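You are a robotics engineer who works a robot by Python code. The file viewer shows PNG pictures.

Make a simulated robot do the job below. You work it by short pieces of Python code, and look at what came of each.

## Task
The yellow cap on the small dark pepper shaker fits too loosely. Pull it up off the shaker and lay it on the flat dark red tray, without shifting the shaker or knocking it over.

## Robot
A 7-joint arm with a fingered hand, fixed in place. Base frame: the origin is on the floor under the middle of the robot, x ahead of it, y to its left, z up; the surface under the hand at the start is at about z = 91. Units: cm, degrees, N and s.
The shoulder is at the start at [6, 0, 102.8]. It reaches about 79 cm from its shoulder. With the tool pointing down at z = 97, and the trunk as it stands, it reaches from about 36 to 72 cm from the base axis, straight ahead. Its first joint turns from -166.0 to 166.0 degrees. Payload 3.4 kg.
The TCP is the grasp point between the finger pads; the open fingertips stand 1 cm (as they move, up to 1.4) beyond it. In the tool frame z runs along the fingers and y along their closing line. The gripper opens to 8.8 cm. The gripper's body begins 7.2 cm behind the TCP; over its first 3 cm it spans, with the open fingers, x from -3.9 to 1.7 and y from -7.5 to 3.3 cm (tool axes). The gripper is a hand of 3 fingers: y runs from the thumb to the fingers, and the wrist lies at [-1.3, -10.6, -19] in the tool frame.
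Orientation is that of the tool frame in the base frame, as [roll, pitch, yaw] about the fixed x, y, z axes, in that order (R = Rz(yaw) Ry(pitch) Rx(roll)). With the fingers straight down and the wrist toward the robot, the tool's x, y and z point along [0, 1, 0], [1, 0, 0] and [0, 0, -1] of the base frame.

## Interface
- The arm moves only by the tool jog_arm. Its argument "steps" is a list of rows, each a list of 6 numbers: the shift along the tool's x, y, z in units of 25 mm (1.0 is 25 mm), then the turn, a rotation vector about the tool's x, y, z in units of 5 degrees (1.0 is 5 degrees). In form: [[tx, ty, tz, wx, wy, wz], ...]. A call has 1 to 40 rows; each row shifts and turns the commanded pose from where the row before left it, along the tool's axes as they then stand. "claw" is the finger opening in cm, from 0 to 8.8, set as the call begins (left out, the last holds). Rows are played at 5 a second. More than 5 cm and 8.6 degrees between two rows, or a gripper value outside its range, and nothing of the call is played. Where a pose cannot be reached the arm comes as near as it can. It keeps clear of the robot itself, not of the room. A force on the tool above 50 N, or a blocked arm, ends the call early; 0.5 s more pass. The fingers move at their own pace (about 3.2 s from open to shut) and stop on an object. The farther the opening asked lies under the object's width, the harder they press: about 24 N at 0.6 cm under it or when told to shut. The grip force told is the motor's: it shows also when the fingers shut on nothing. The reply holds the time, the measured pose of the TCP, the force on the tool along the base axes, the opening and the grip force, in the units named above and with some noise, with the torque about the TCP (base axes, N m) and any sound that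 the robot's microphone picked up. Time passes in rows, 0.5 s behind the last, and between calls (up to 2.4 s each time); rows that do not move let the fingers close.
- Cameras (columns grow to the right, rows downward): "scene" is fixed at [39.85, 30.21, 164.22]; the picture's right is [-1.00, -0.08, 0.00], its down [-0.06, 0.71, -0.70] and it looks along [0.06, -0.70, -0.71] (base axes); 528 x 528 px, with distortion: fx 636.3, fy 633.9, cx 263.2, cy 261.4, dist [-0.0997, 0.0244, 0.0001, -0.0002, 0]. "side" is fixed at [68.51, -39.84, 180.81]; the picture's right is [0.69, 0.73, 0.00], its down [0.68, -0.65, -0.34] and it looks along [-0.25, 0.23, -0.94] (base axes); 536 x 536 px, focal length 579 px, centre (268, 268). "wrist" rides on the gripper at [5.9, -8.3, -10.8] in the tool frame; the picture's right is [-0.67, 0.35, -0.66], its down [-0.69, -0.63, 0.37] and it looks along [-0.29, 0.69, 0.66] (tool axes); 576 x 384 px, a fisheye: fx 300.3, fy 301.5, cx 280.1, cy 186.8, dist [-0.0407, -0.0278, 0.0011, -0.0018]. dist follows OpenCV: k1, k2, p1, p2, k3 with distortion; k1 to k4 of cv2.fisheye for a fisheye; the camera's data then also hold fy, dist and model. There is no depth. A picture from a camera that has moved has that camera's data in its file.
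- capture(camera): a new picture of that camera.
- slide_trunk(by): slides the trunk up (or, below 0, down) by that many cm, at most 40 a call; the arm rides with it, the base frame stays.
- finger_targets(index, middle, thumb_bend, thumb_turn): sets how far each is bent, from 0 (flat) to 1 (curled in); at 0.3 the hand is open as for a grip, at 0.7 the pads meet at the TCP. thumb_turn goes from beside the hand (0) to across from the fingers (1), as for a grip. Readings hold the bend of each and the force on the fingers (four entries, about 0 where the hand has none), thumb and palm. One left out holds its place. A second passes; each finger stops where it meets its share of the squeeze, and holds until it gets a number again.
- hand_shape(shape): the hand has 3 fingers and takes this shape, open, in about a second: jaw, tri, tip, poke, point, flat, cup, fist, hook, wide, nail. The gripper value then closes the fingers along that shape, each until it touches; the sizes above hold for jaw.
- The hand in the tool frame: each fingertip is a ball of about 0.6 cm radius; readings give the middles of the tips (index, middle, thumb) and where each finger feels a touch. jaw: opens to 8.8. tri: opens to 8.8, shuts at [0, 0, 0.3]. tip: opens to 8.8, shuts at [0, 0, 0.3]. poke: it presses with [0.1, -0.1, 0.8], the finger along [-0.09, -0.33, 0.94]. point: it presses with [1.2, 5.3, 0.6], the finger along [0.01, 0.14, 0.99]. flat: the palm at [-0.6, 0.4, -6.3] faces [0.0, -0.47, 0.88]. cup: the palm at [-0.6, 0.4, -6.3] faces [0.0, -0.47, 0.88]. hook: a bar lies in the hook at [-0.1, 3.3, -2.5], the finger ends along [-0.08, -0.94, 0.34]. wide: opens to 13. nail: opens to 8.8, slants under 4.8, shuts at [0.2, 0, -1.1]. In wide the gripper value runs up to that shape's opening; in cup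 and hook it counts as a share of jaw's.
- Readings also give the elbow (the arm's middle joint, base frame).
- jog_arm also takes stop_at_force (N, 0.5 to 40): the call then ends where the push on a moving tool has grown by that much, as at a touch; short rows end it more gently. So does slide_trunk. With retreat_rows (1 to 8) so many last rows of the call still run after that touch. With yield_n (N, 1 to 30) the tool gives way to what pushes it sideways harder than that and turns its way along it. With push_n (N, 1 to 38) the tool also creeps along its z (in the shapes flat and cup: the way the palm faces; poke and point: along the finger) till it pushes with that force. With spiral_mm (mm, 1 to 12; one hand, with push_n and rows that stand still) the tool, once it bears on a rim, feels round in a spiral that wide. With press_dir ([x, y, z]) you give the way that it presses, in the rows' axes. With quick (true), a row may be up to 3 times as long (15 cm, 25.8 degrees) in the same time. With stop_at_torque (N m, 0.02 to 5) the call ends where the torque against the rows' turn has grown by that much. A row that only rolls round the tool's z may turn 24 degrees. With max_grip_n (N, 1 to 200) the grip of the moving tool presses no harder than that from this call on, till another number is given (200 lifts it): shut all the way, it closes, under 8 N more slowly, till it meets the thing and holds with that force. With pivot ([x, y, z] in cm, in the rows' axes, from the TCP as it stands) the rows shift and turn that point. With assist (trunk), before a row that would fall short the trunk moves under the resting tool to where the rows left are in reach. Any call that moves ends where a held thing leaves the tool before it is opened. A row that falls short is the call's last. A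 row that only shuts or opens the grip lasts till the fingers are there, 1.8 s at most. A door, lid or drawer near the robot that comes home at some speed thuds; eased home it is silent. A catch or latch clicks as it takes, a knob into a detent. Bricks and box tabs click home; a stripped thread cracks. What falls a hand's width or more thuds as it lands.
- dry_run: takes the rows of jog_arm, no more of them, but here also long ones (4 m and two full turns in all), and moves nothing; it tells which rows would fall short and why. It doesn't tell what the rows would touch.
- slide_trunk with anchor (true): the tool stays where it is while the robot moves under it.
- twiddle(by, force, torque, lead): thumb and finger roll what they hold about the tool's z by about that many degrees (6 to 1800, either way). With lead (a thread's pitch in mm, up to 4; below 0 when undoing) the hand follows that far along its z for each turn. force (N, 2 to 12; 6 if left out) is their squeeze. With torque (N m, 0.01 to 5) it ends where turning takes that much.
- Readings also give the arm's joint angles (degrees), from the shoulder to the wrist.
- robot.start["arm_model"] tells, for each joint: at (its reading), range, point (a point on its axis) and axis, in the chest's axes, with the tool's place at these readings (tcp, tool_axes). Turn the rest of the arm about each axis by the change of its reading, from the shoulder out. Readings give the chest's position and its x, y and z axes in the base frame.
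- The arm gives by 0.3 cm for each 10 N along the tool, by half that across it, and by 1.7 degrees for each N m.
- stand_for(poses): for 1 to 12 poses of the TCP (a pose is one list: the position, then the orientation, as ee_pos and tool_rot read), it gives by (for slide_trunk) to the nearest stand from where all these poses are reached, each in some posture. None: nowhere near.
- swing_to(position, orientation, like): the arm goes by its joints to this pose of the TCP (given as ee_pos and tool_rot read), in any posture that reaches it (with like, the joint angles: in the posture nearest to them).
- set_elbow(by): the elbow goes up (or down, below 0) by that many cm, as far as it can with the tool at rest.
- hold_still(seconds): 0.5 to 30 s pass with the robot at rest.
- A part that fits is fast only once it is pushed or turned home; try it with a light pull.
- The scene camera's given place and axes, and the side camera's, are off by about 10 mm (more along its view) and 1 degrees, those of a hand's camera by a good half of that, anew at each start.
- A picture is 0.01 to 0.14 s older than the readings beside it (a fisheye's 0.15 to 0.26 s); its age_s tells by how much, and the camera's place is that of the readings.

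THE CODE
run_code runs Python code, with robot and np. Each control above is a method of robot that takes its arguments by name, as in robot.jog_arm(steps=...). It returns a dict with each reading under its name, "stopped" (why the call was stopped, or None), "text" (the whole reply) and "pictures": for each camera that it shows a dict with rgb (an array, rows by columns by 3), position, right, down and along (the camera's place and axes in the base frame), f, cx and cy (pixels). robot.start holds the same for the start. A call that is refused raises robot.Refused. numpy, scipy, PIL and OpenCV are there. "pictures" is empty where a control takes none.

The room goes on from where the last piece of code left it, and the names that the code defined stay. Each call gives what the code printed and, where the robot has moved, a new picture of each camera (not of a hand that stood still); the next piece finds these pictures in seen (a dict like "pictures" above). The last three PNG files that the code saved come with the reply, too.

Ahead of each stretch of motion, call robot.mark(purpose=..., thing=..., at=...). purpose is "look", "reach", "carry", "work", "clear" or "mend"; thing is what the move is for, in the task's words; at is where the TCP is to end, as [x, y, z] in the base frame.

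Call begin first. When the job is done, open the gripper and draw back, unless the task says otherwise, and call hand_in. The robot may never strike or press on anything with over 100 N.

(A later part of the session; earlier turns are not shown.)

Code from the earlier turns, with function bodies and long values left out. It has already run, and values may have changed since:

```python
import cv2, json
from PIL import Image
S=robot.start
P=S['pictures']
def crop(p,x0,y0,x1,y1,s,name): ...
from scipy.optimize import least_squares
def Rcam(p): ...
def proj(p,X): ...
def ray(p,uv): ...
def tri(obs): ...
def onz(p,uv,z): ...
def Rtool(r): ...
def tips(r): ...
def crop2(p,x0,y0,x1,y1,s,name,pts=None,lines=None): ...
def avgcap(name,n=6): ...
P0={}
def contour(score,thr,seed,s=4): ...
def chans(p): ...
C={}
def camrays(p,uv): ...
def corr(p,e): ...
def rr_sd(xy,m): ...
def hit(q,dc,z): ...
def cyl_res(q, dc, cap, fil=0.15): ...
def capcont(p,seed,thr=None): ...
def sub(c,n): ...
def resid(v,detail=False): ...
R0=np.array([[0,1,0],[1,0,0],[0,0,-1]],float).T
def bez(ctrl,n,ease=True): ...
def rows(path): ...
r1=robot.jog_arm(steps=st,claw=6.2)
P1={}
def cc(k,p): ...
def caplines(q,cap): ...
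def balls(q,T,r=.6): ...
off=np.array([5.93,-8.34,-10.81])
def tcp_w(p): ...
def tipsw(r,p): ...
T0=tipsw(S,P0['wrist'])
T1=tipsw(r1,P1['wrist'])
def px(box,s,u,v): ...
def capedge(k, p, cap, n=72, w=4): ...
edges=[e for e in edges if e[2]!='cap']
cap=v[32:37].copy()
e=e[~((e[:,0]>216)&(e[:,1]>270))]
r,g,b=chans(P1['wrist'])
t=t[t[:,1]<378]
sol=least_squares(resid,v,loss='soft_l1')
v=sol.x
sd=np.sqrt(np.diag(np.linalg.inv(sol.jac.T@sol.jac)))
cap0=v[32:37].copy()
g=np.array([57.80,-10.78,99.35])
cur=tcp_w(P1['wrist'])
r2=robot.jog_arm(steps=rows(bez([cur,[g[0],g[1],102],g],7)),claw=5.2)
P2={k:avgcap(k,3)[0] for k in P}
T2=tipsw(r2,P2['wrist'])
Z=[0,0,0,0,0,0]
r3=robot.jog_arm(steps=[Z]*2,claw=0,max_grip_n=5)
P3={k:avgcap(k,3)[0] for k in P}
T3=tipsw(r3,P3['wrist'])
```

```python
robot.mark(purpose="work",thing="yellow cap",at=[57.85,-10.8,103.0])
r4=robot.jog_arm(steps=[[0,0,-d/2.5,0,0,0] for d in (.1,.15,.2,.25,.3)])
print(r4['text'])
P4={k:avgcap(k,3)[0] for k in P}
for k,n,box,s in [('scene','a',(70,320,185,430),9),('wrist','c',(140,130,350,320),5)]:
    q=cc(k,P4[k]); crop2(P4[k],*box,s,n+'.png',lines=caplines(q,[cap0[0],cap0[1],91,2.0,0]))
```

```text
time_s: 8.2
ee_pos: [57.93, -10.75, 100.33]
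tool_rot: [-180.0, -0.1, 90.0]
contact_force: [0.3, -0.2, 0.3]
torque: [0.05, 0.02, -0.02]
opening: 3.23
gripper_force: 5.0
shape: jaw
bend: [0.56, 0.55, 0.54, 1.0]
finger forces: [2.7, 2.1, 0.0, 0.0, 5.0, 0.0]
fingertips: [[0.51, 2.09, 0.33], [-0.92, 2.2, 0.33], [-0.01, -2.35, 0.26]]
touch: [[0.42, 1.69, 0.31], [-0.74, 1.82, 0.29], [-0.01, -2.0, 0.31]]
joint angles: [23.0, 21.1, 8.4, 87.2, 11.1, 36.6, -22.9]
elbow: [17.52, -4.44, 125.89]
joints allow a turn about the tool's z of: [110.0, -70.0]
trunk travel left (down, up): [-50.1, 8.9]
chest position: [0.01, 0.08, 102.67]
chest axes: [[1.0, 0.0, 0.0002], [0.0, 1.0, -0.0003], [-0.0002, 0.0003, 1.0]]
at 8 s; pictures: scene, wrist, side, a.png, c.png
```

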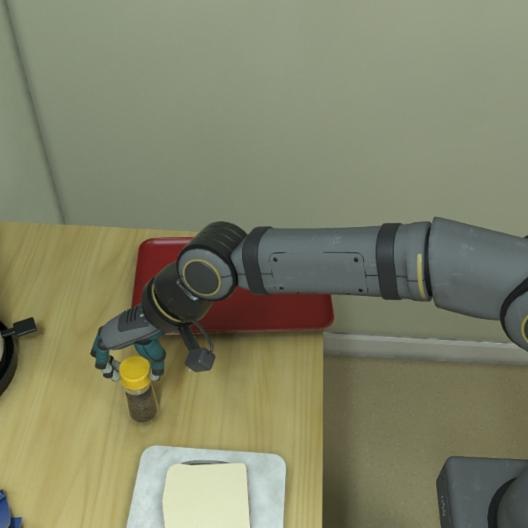

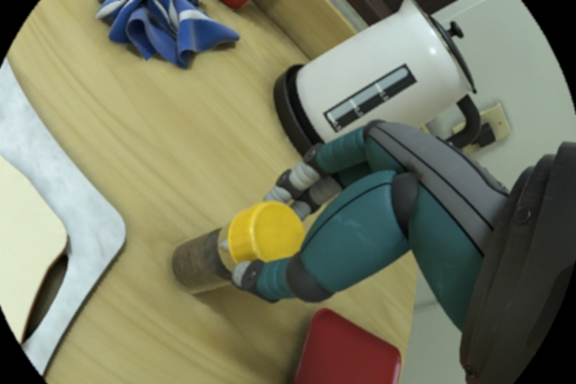

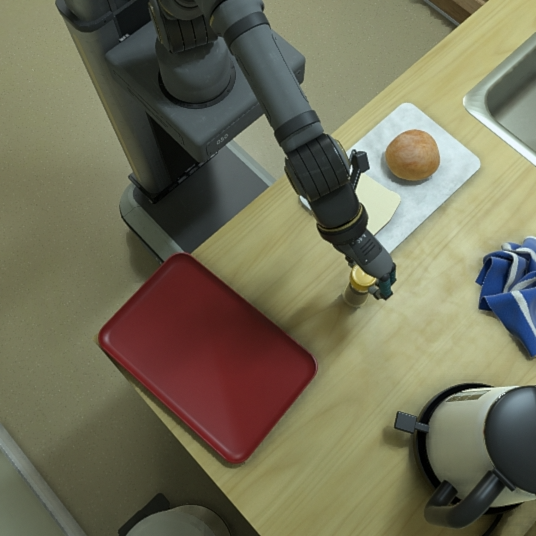

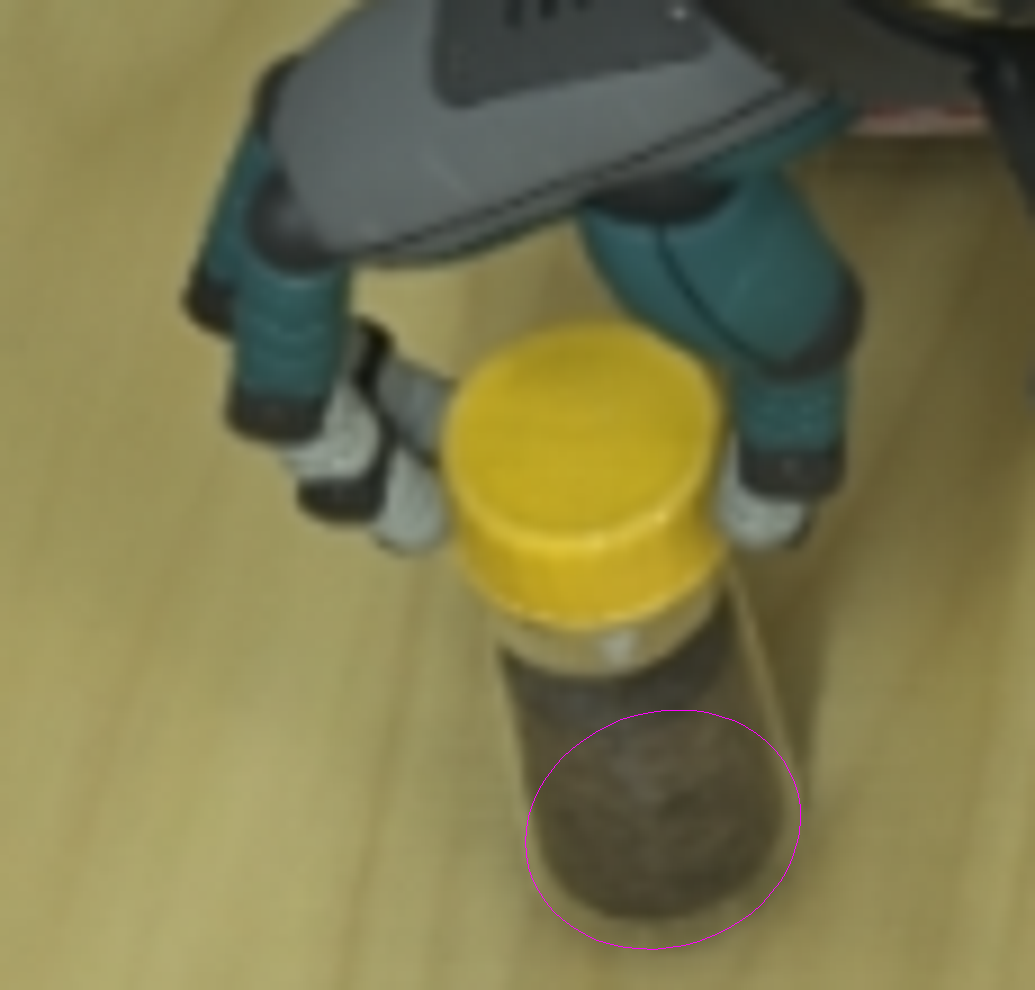

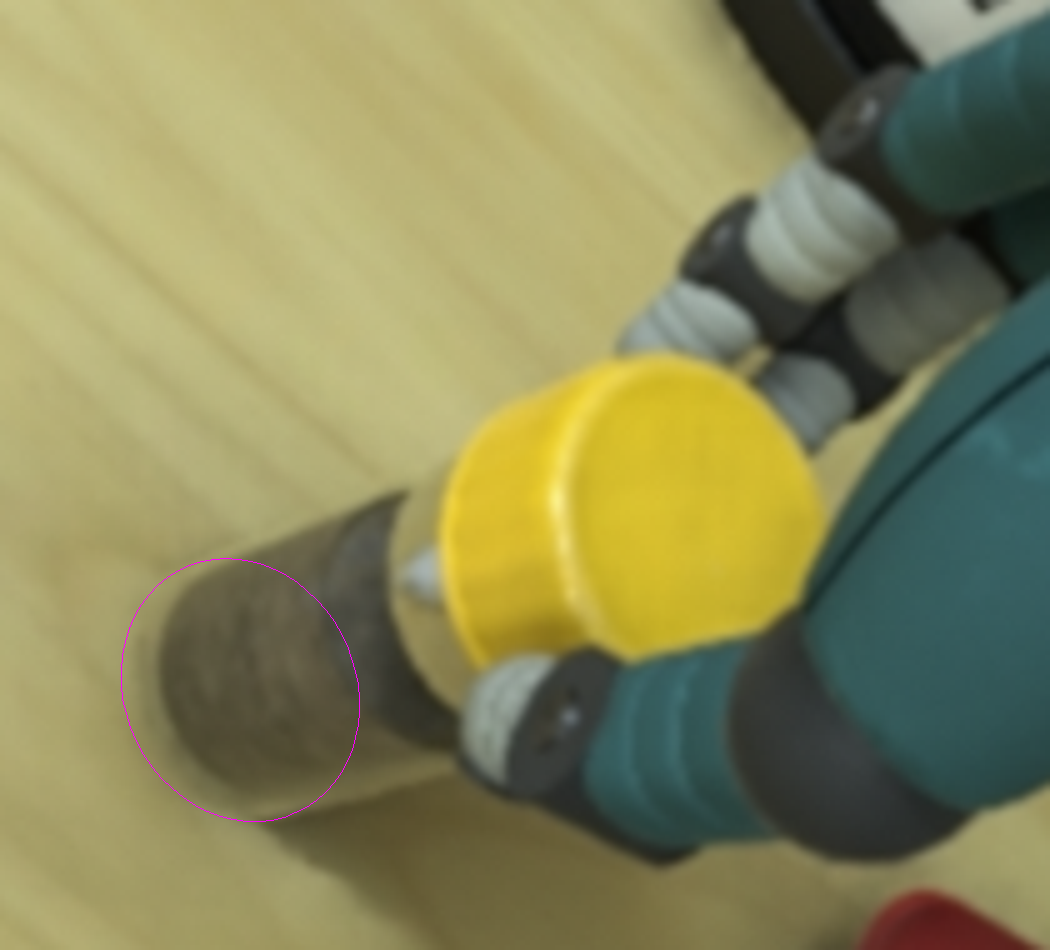

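```python
r5=robot.jog_arm(steps=[[0,0,-d/2.5,0,0,0] for d in (.25,.35,.4,.5,.6,.6)])
print(r5['ee_pos'],r5['contact_force'],r5['opening'],r5['stopped'])
assert r5['stopped'] is None and r5['opening']>2.8
cur=np.array([57.88,-10.78,103.05]); over=np.array([49.5,-33.5,93.7])
robot.mark(purpose="carry",thing="yellow cap",at=[49.5,-33.5,92.6])
r6=robot.jog_arm(steps=rows(bez([cur,[56.5,-14.5,106],[49.5,-33.5,104],over],15)))
print(r6['text'])
P6={k:avgcap(k,3)[0] for k in P}
for k,n,box,s in [('scene','a',(100,220,290,430),5),('wrist','c',(140,130,350,320),5)]:
    q=cc(k,P6[k]); crop2(P6[k],*box,s,n+'.png',lines=caplines(q,[cap0[0],cap0[1],91,2.0,0]))
```

```text
[57.87, -10.91, 103.17] [-0.4, -0.6, 0.8] 3.23 None
time_s: 13.4
ee_pos: [49.55, -33.78, 93.78]
tool_rot: [-180.0, -0.1, 90.0]
contact_force: [-0.1, 0.1, -0.2]
torque: [0.02, -0.02, -0.02]
opening: 3.23
gripper_force: 5.5
shape: jaw
bend: [0.56, 0.56, 0.54, 1.0]
finger forces: [2.6, 2.0, 0.0, 0.1, 4.9, 0.0]
fingertips: [[0.51, 2.09, 0.33], [-0.92, 2.2, 0.33], [0.07, -2.39, 0.3]]
touch: [[0.42, 1.74, 0.28], [-0.76, 1.85, 0.33], [0.1, -2.02, 0.26]]
joint angles: [52.8, 36.4, 9.1, 77.0, 30.3, 44.3, -64.5]
elbow: [17.34, -14.25, 121.28]
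joints allow a turn about the tool's z of: [130.0, -40.0]
trunk travel left (down, up): [-50.1, 8.9]
chest position: [-0.0, 0.03, 102.67]
chest axes: [[1.0, 0.0, 0.0003], [0.0, 1.0, 0.0001], [-0.0003, -0.0001, 1.0]]
at 13 s; pictures: scene, wrist, side, a.png, c.png
```

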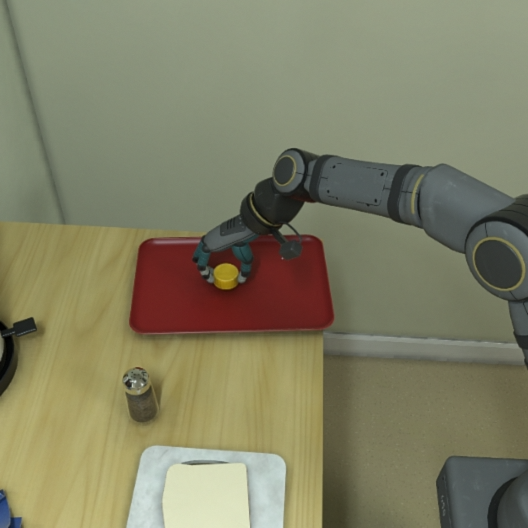

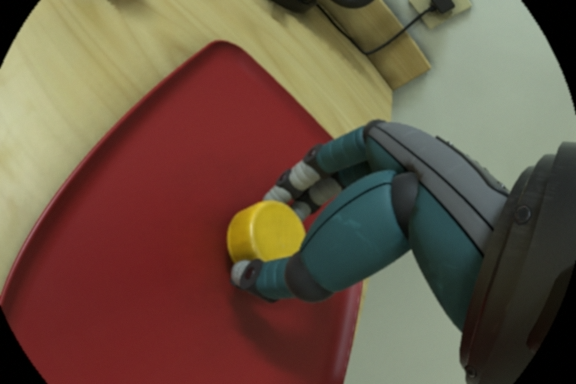

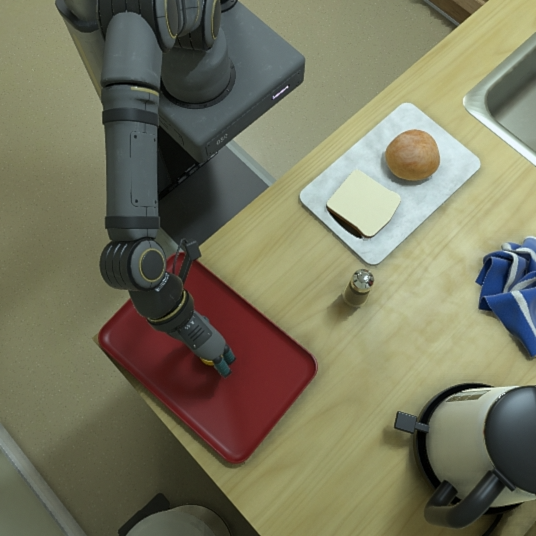

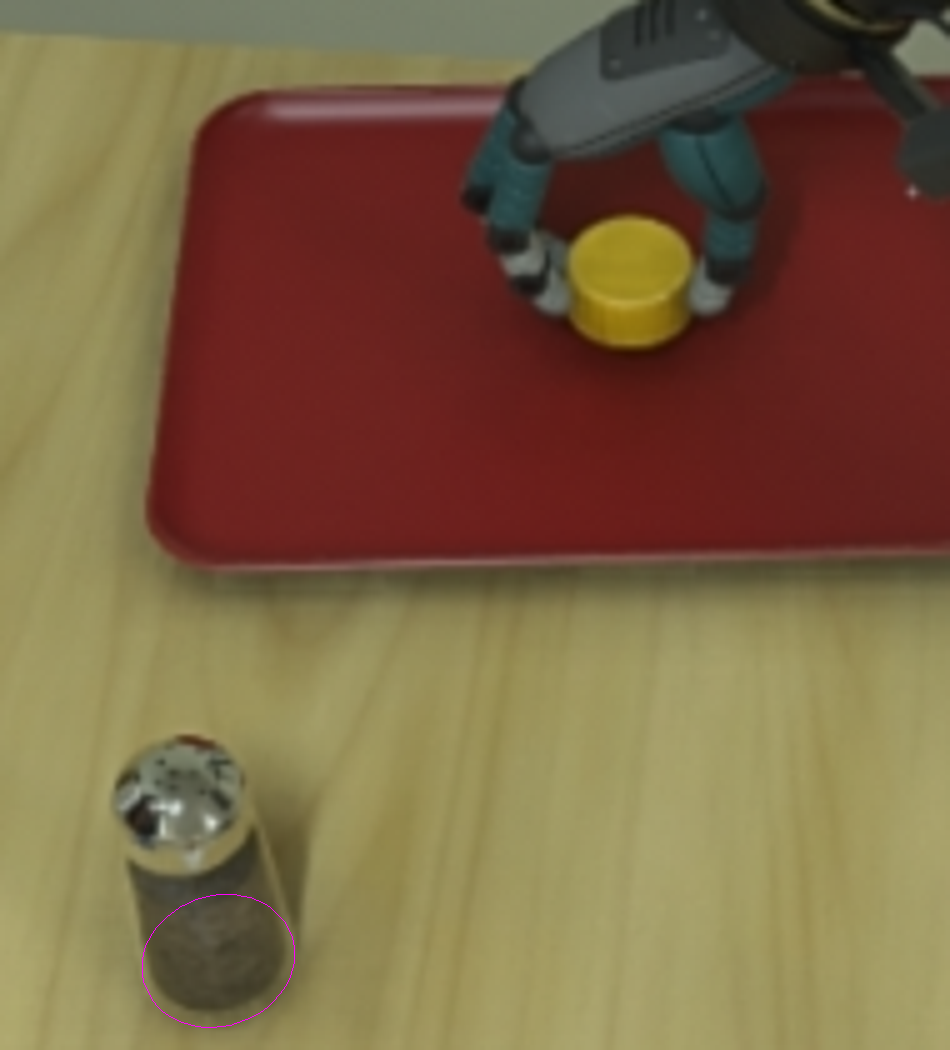

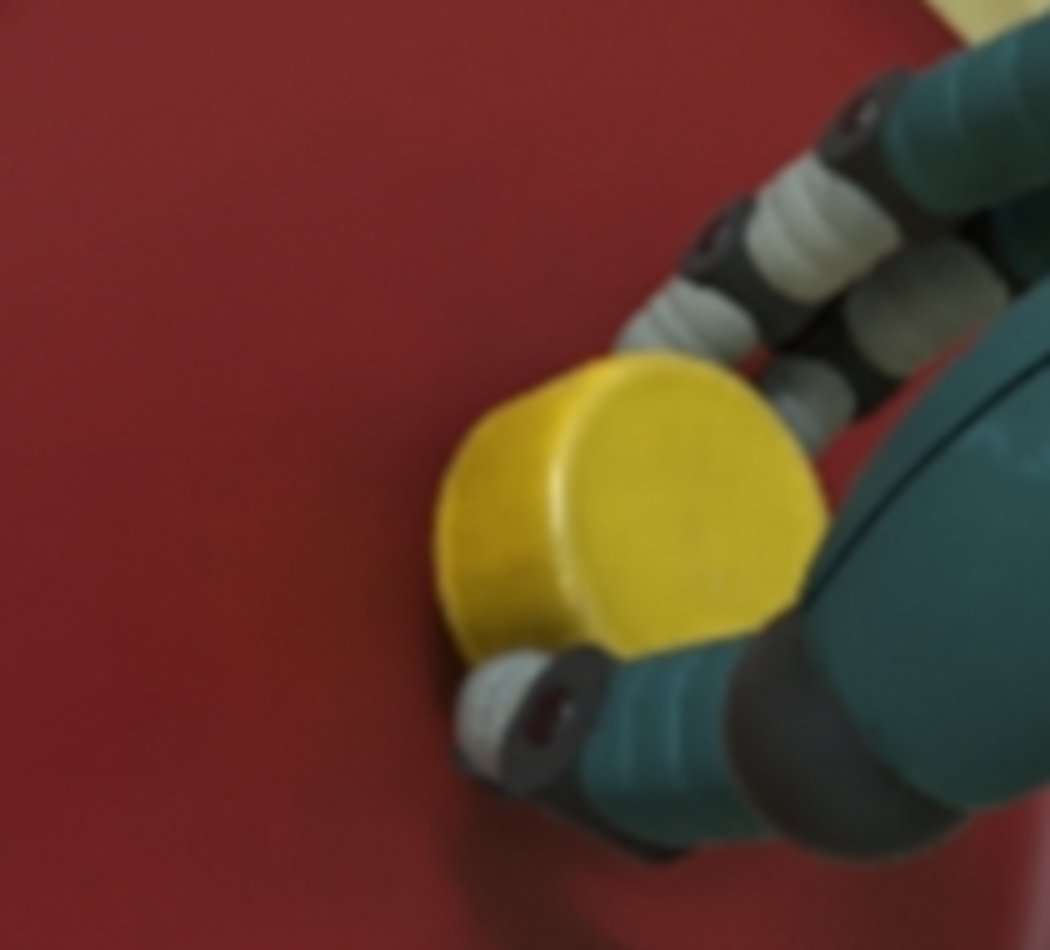

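```python
r7=robot.jog_arm(steps=[[0,0,d/2.5,0,0,0] for d in [.25,.25,.2,.15]+[.12]*8],stop_at_force=2)
print(r7['text'])
P7={k:avgcap(k,3)[0] for k in P}
crop2(P7['scene'],180,240,270,310,10,'a.png'); crop2(P7['wrist'],140,130,350,320,5,'c.png')
```

```text
time_s: 16.0
ee_pos: [49.55, -33.7, 92.48]
tool_rot: [179.9, -0.1, 90.0]
contact_force: [-0.1, 0.3, 1.5]
torque: [0.01, -0.02, 0.0]
opening: 3.05
gripper_force: 4.8
shape: jaw
bend: [0.56, 0.55, 0.54, 1.0]
finger forces: [3.5, 2.6, 0.0, 0.0, 5.5, 0.0]
fingertips: [[0.54, 2.16, 0.33], [-0.85, 2.21, 0.4], [0.05, -2.42, 0.33]]
touch: [[0.3, 1.67, 0.4], [-0.73, 1.83, 0.34], [-0.01, -2.08, 0.36]]
joint angles: [53.3, 37.3, 9.6, 78.0, 30.9, 42.7, -65.8]
elbow: [17.52, -14.42, 121.5]
joints allow a turn about the tool's z of: [130.0, -40.0]
trunk travel left (down, up): [-50.1, 8.9]
chest position: [-0.0, 0.04, 102.67]
chest axes: [[1.0, 0.0, 0.0003], [0.0, 1.0, 0.0001], [-0.0003, -0.0001, 1.0]]
stopped in row 10: the force on the tool changed by as much as was asked; the commanded pose now lies on the row's line, as far along as the tool got
at 16 s; pictures: scene, wrist, side, a.png, c.png
```

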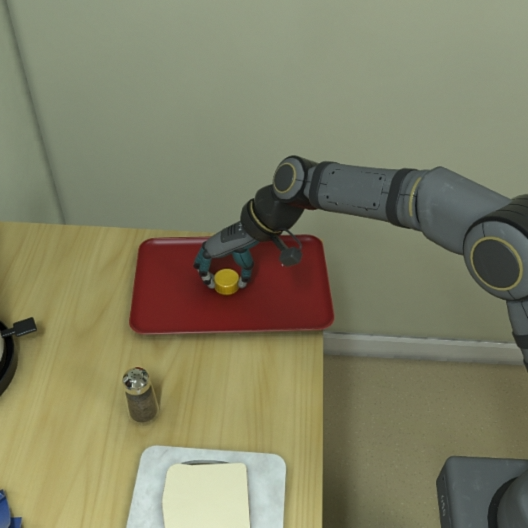

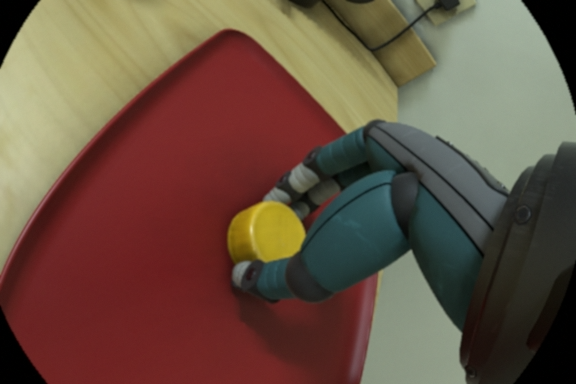

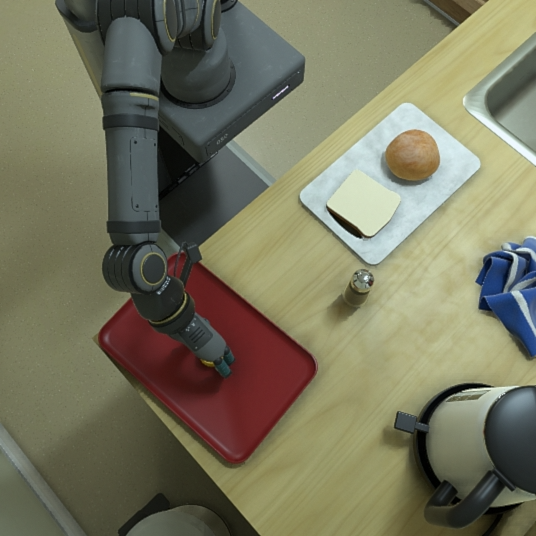

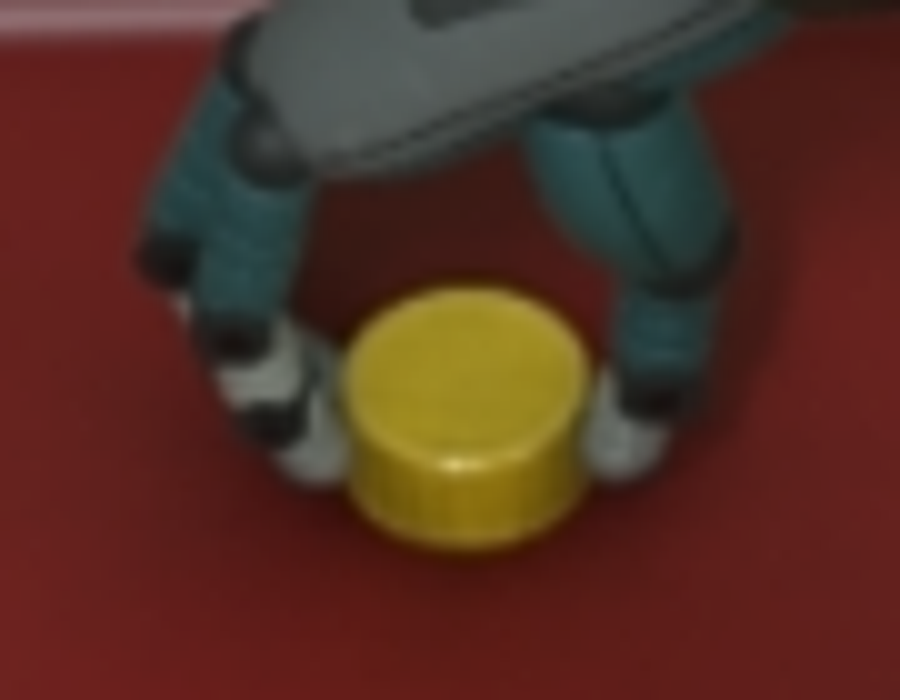

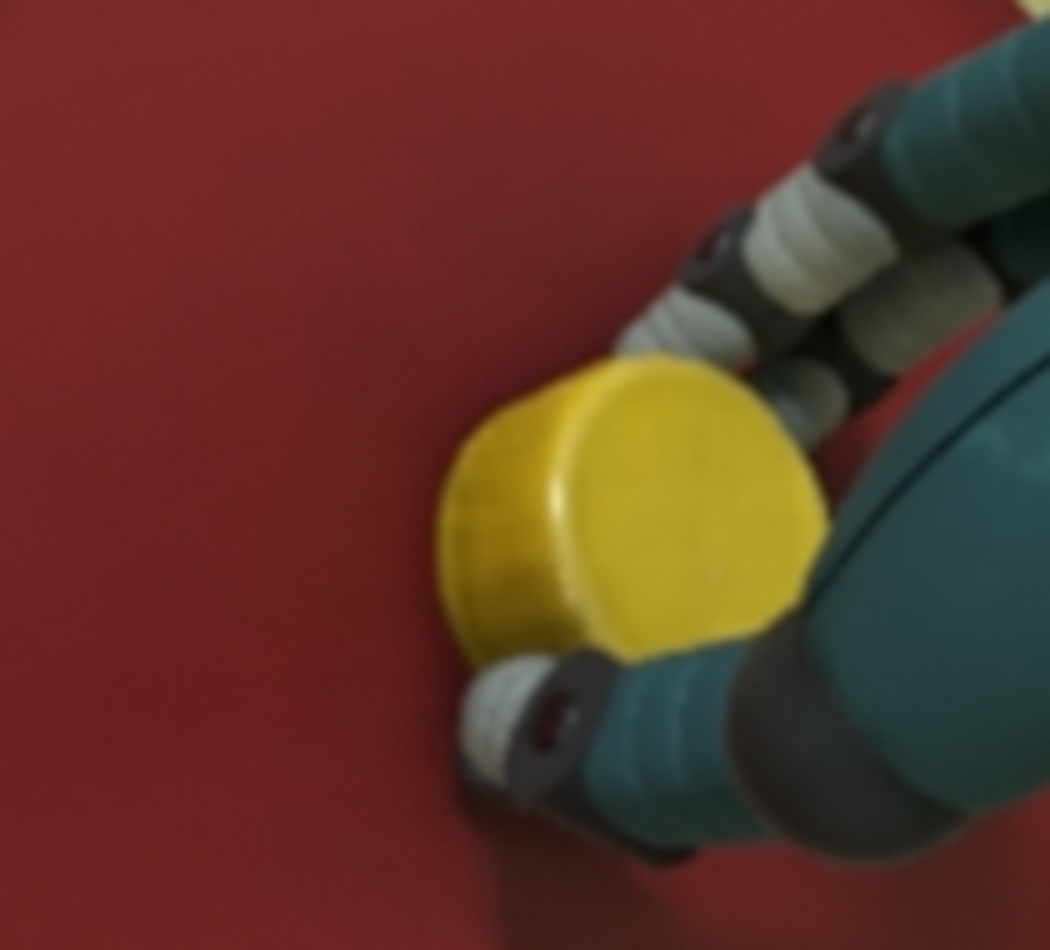

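```python
cur=np.array(r7['ee_pos']); end=np.array([45.5,-31.5,108.0])
robot.mark(purpose="clear",thing="yellow cap",at=end.tolist())
r8=robot.jog_arm(steps=[Z],claw=5.6)
print(r8['opening'],r8['finger forces'],r8['contact_force'])
assert r8['opening']>4.8
r9=robot.jog_arm(steps=rows(bez([cur,cur+[0,0,9],end],9)),claw=8.8)
print(r9['text'])
P9={k:avgcap(k,4)[0] for k in P}
q=cc('scene',P9['scene'])
crop2(P9['scene'],100,200,350,440,4,'a.png',lines=caplines(q,[cap0[0],cap0[1],91,2.0,0])+[C['scene','tray']])
ims=[]
for k,box in [('scene',(105,355,175,430)),('side',(325,250,395,325))]:
    row=[]
    for PP in (P0,P9):
        crop2(PP[k],*box,7,'/tmp/t.bmp',lines=caplines(cc(k,PP[k]),[cap0[0],cap0[1],91,2.0,0])); row.append(np.array(Image.open('/tmp/t.bmp')))
    ims.append(np.hstack(row))
Image.fromarray(np.vstack(ims)).save('b.png')
```

```text
5.8 [0.0, 0.1, 0.0, 0.0, 0.0, 0.1] [0.1, 0.2, 0.1]
time_s: 19.6
ee_pos: [45.54, -31.53, 107.95]
tool_rot: [179.9, -0.1, 90.0]
contact_force: [-0.6, 0.3, 0.6]
torque: [0.02, 0.0, 0.02]
opening: 8.56
gripper_force: 0.0
shape: jaw
bend: [0.31, 0.3, 0.33, 0.97]
finger forces: [0.0, 0.0, 0.1, 0.0, 0.1, 0.1]
fingertips: [[0.52, 4.89, 0.2], [-0.88, 5.0, 0.24], [0.0, -5.06, 0.08]]
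joint angles: [53.6, 20.8, 6.7, 73.9, 27.6, 61.7, -55.9]
elbow: [13.66, -9.73, 125.8]
joints allow a turn about the tool's z of: [130.0, -40.0]
trunk travel left (down, up): [-50.1, 8.9]
chest position: [-0.01, 0.05, 102.67]
chest axes: [[1.0, 0.0, 0.0004], [0.0, 1.0, 0.0], [-0.0004, 0.0, 1.0]]
at 20 s; pictures: scene, wrist, side, a.png, b.png
```

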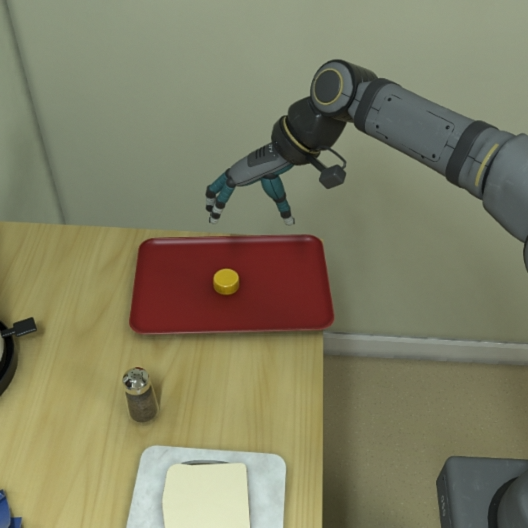

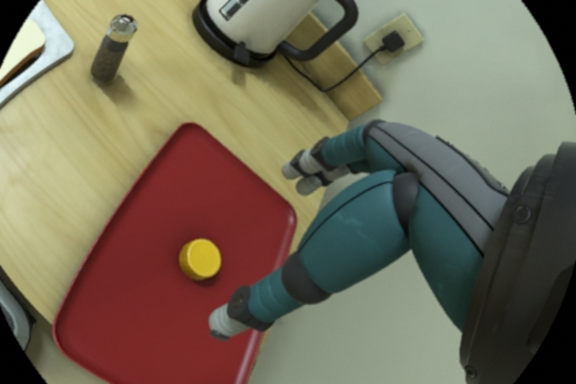

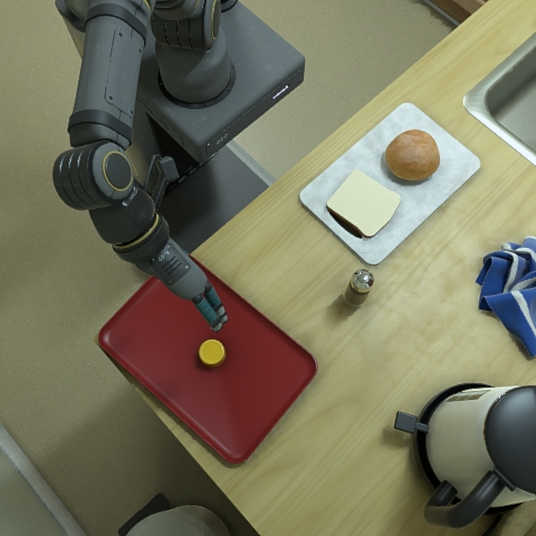

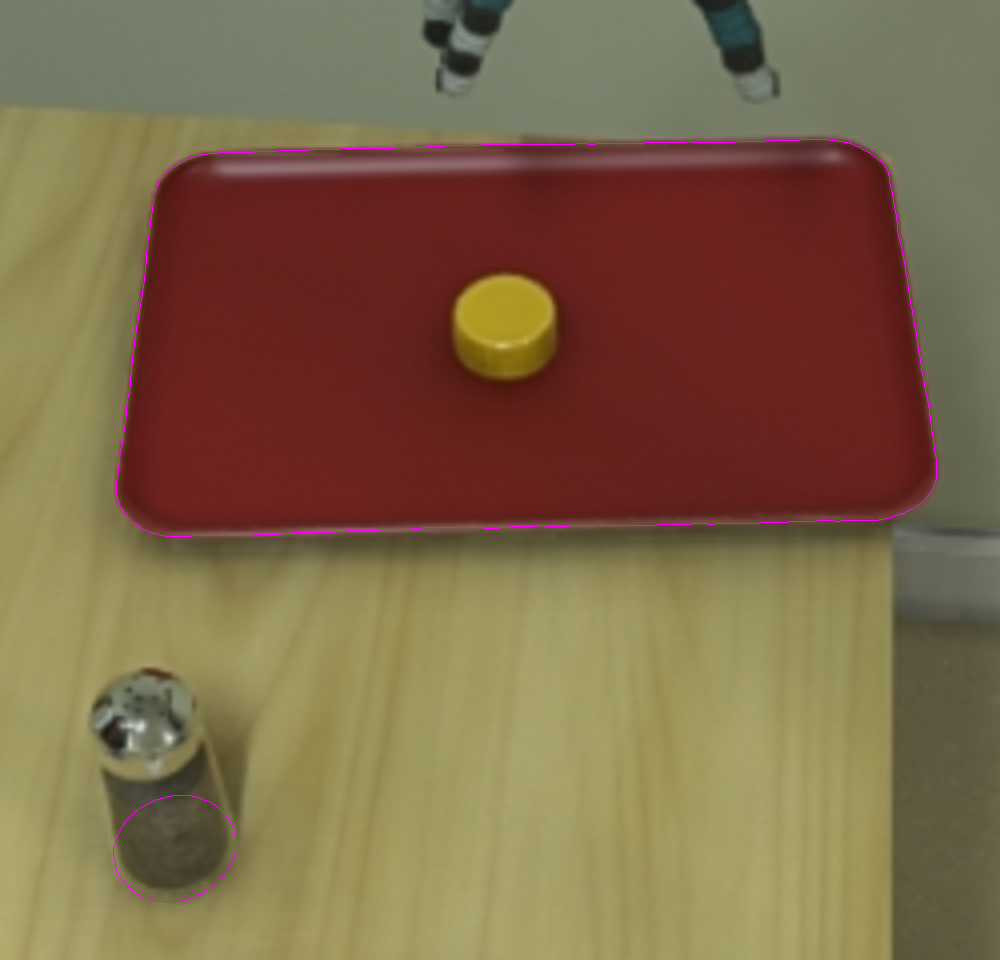

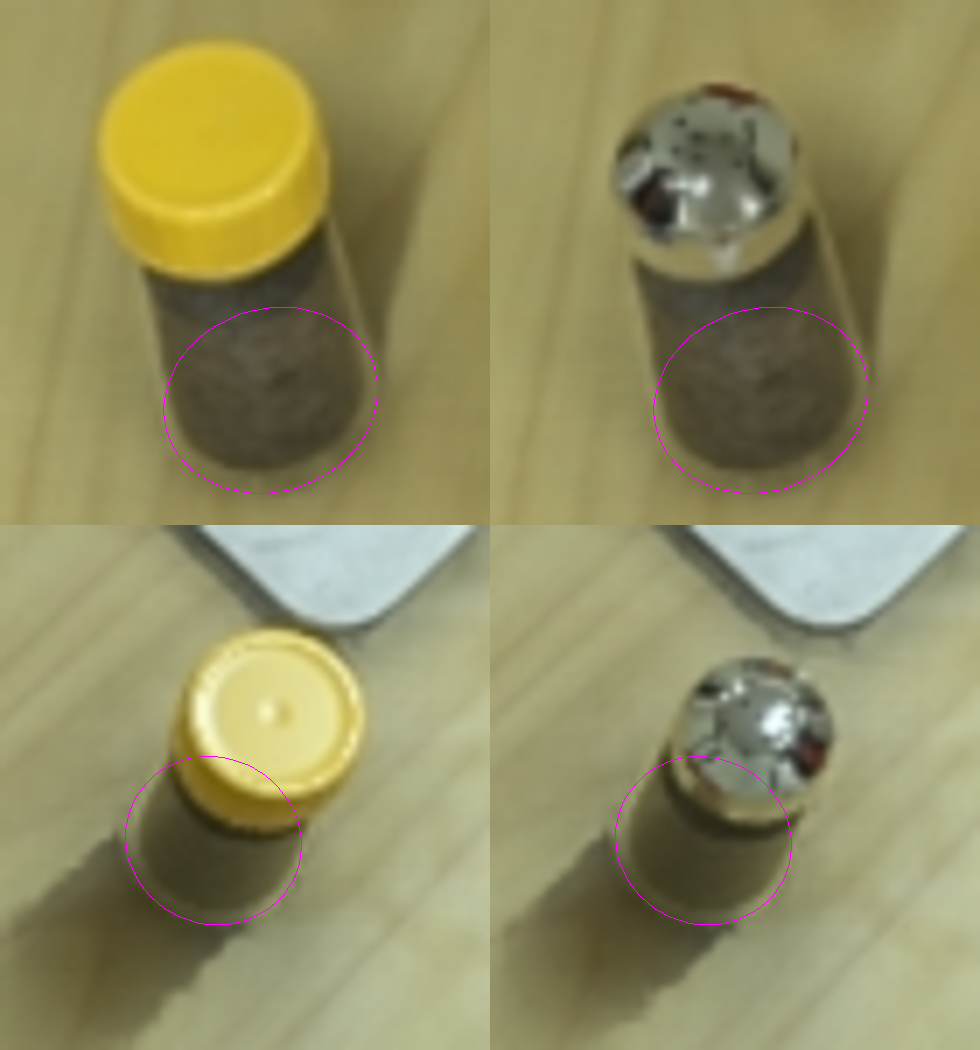

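Request:
hand_in()

```text
Handed in.
```

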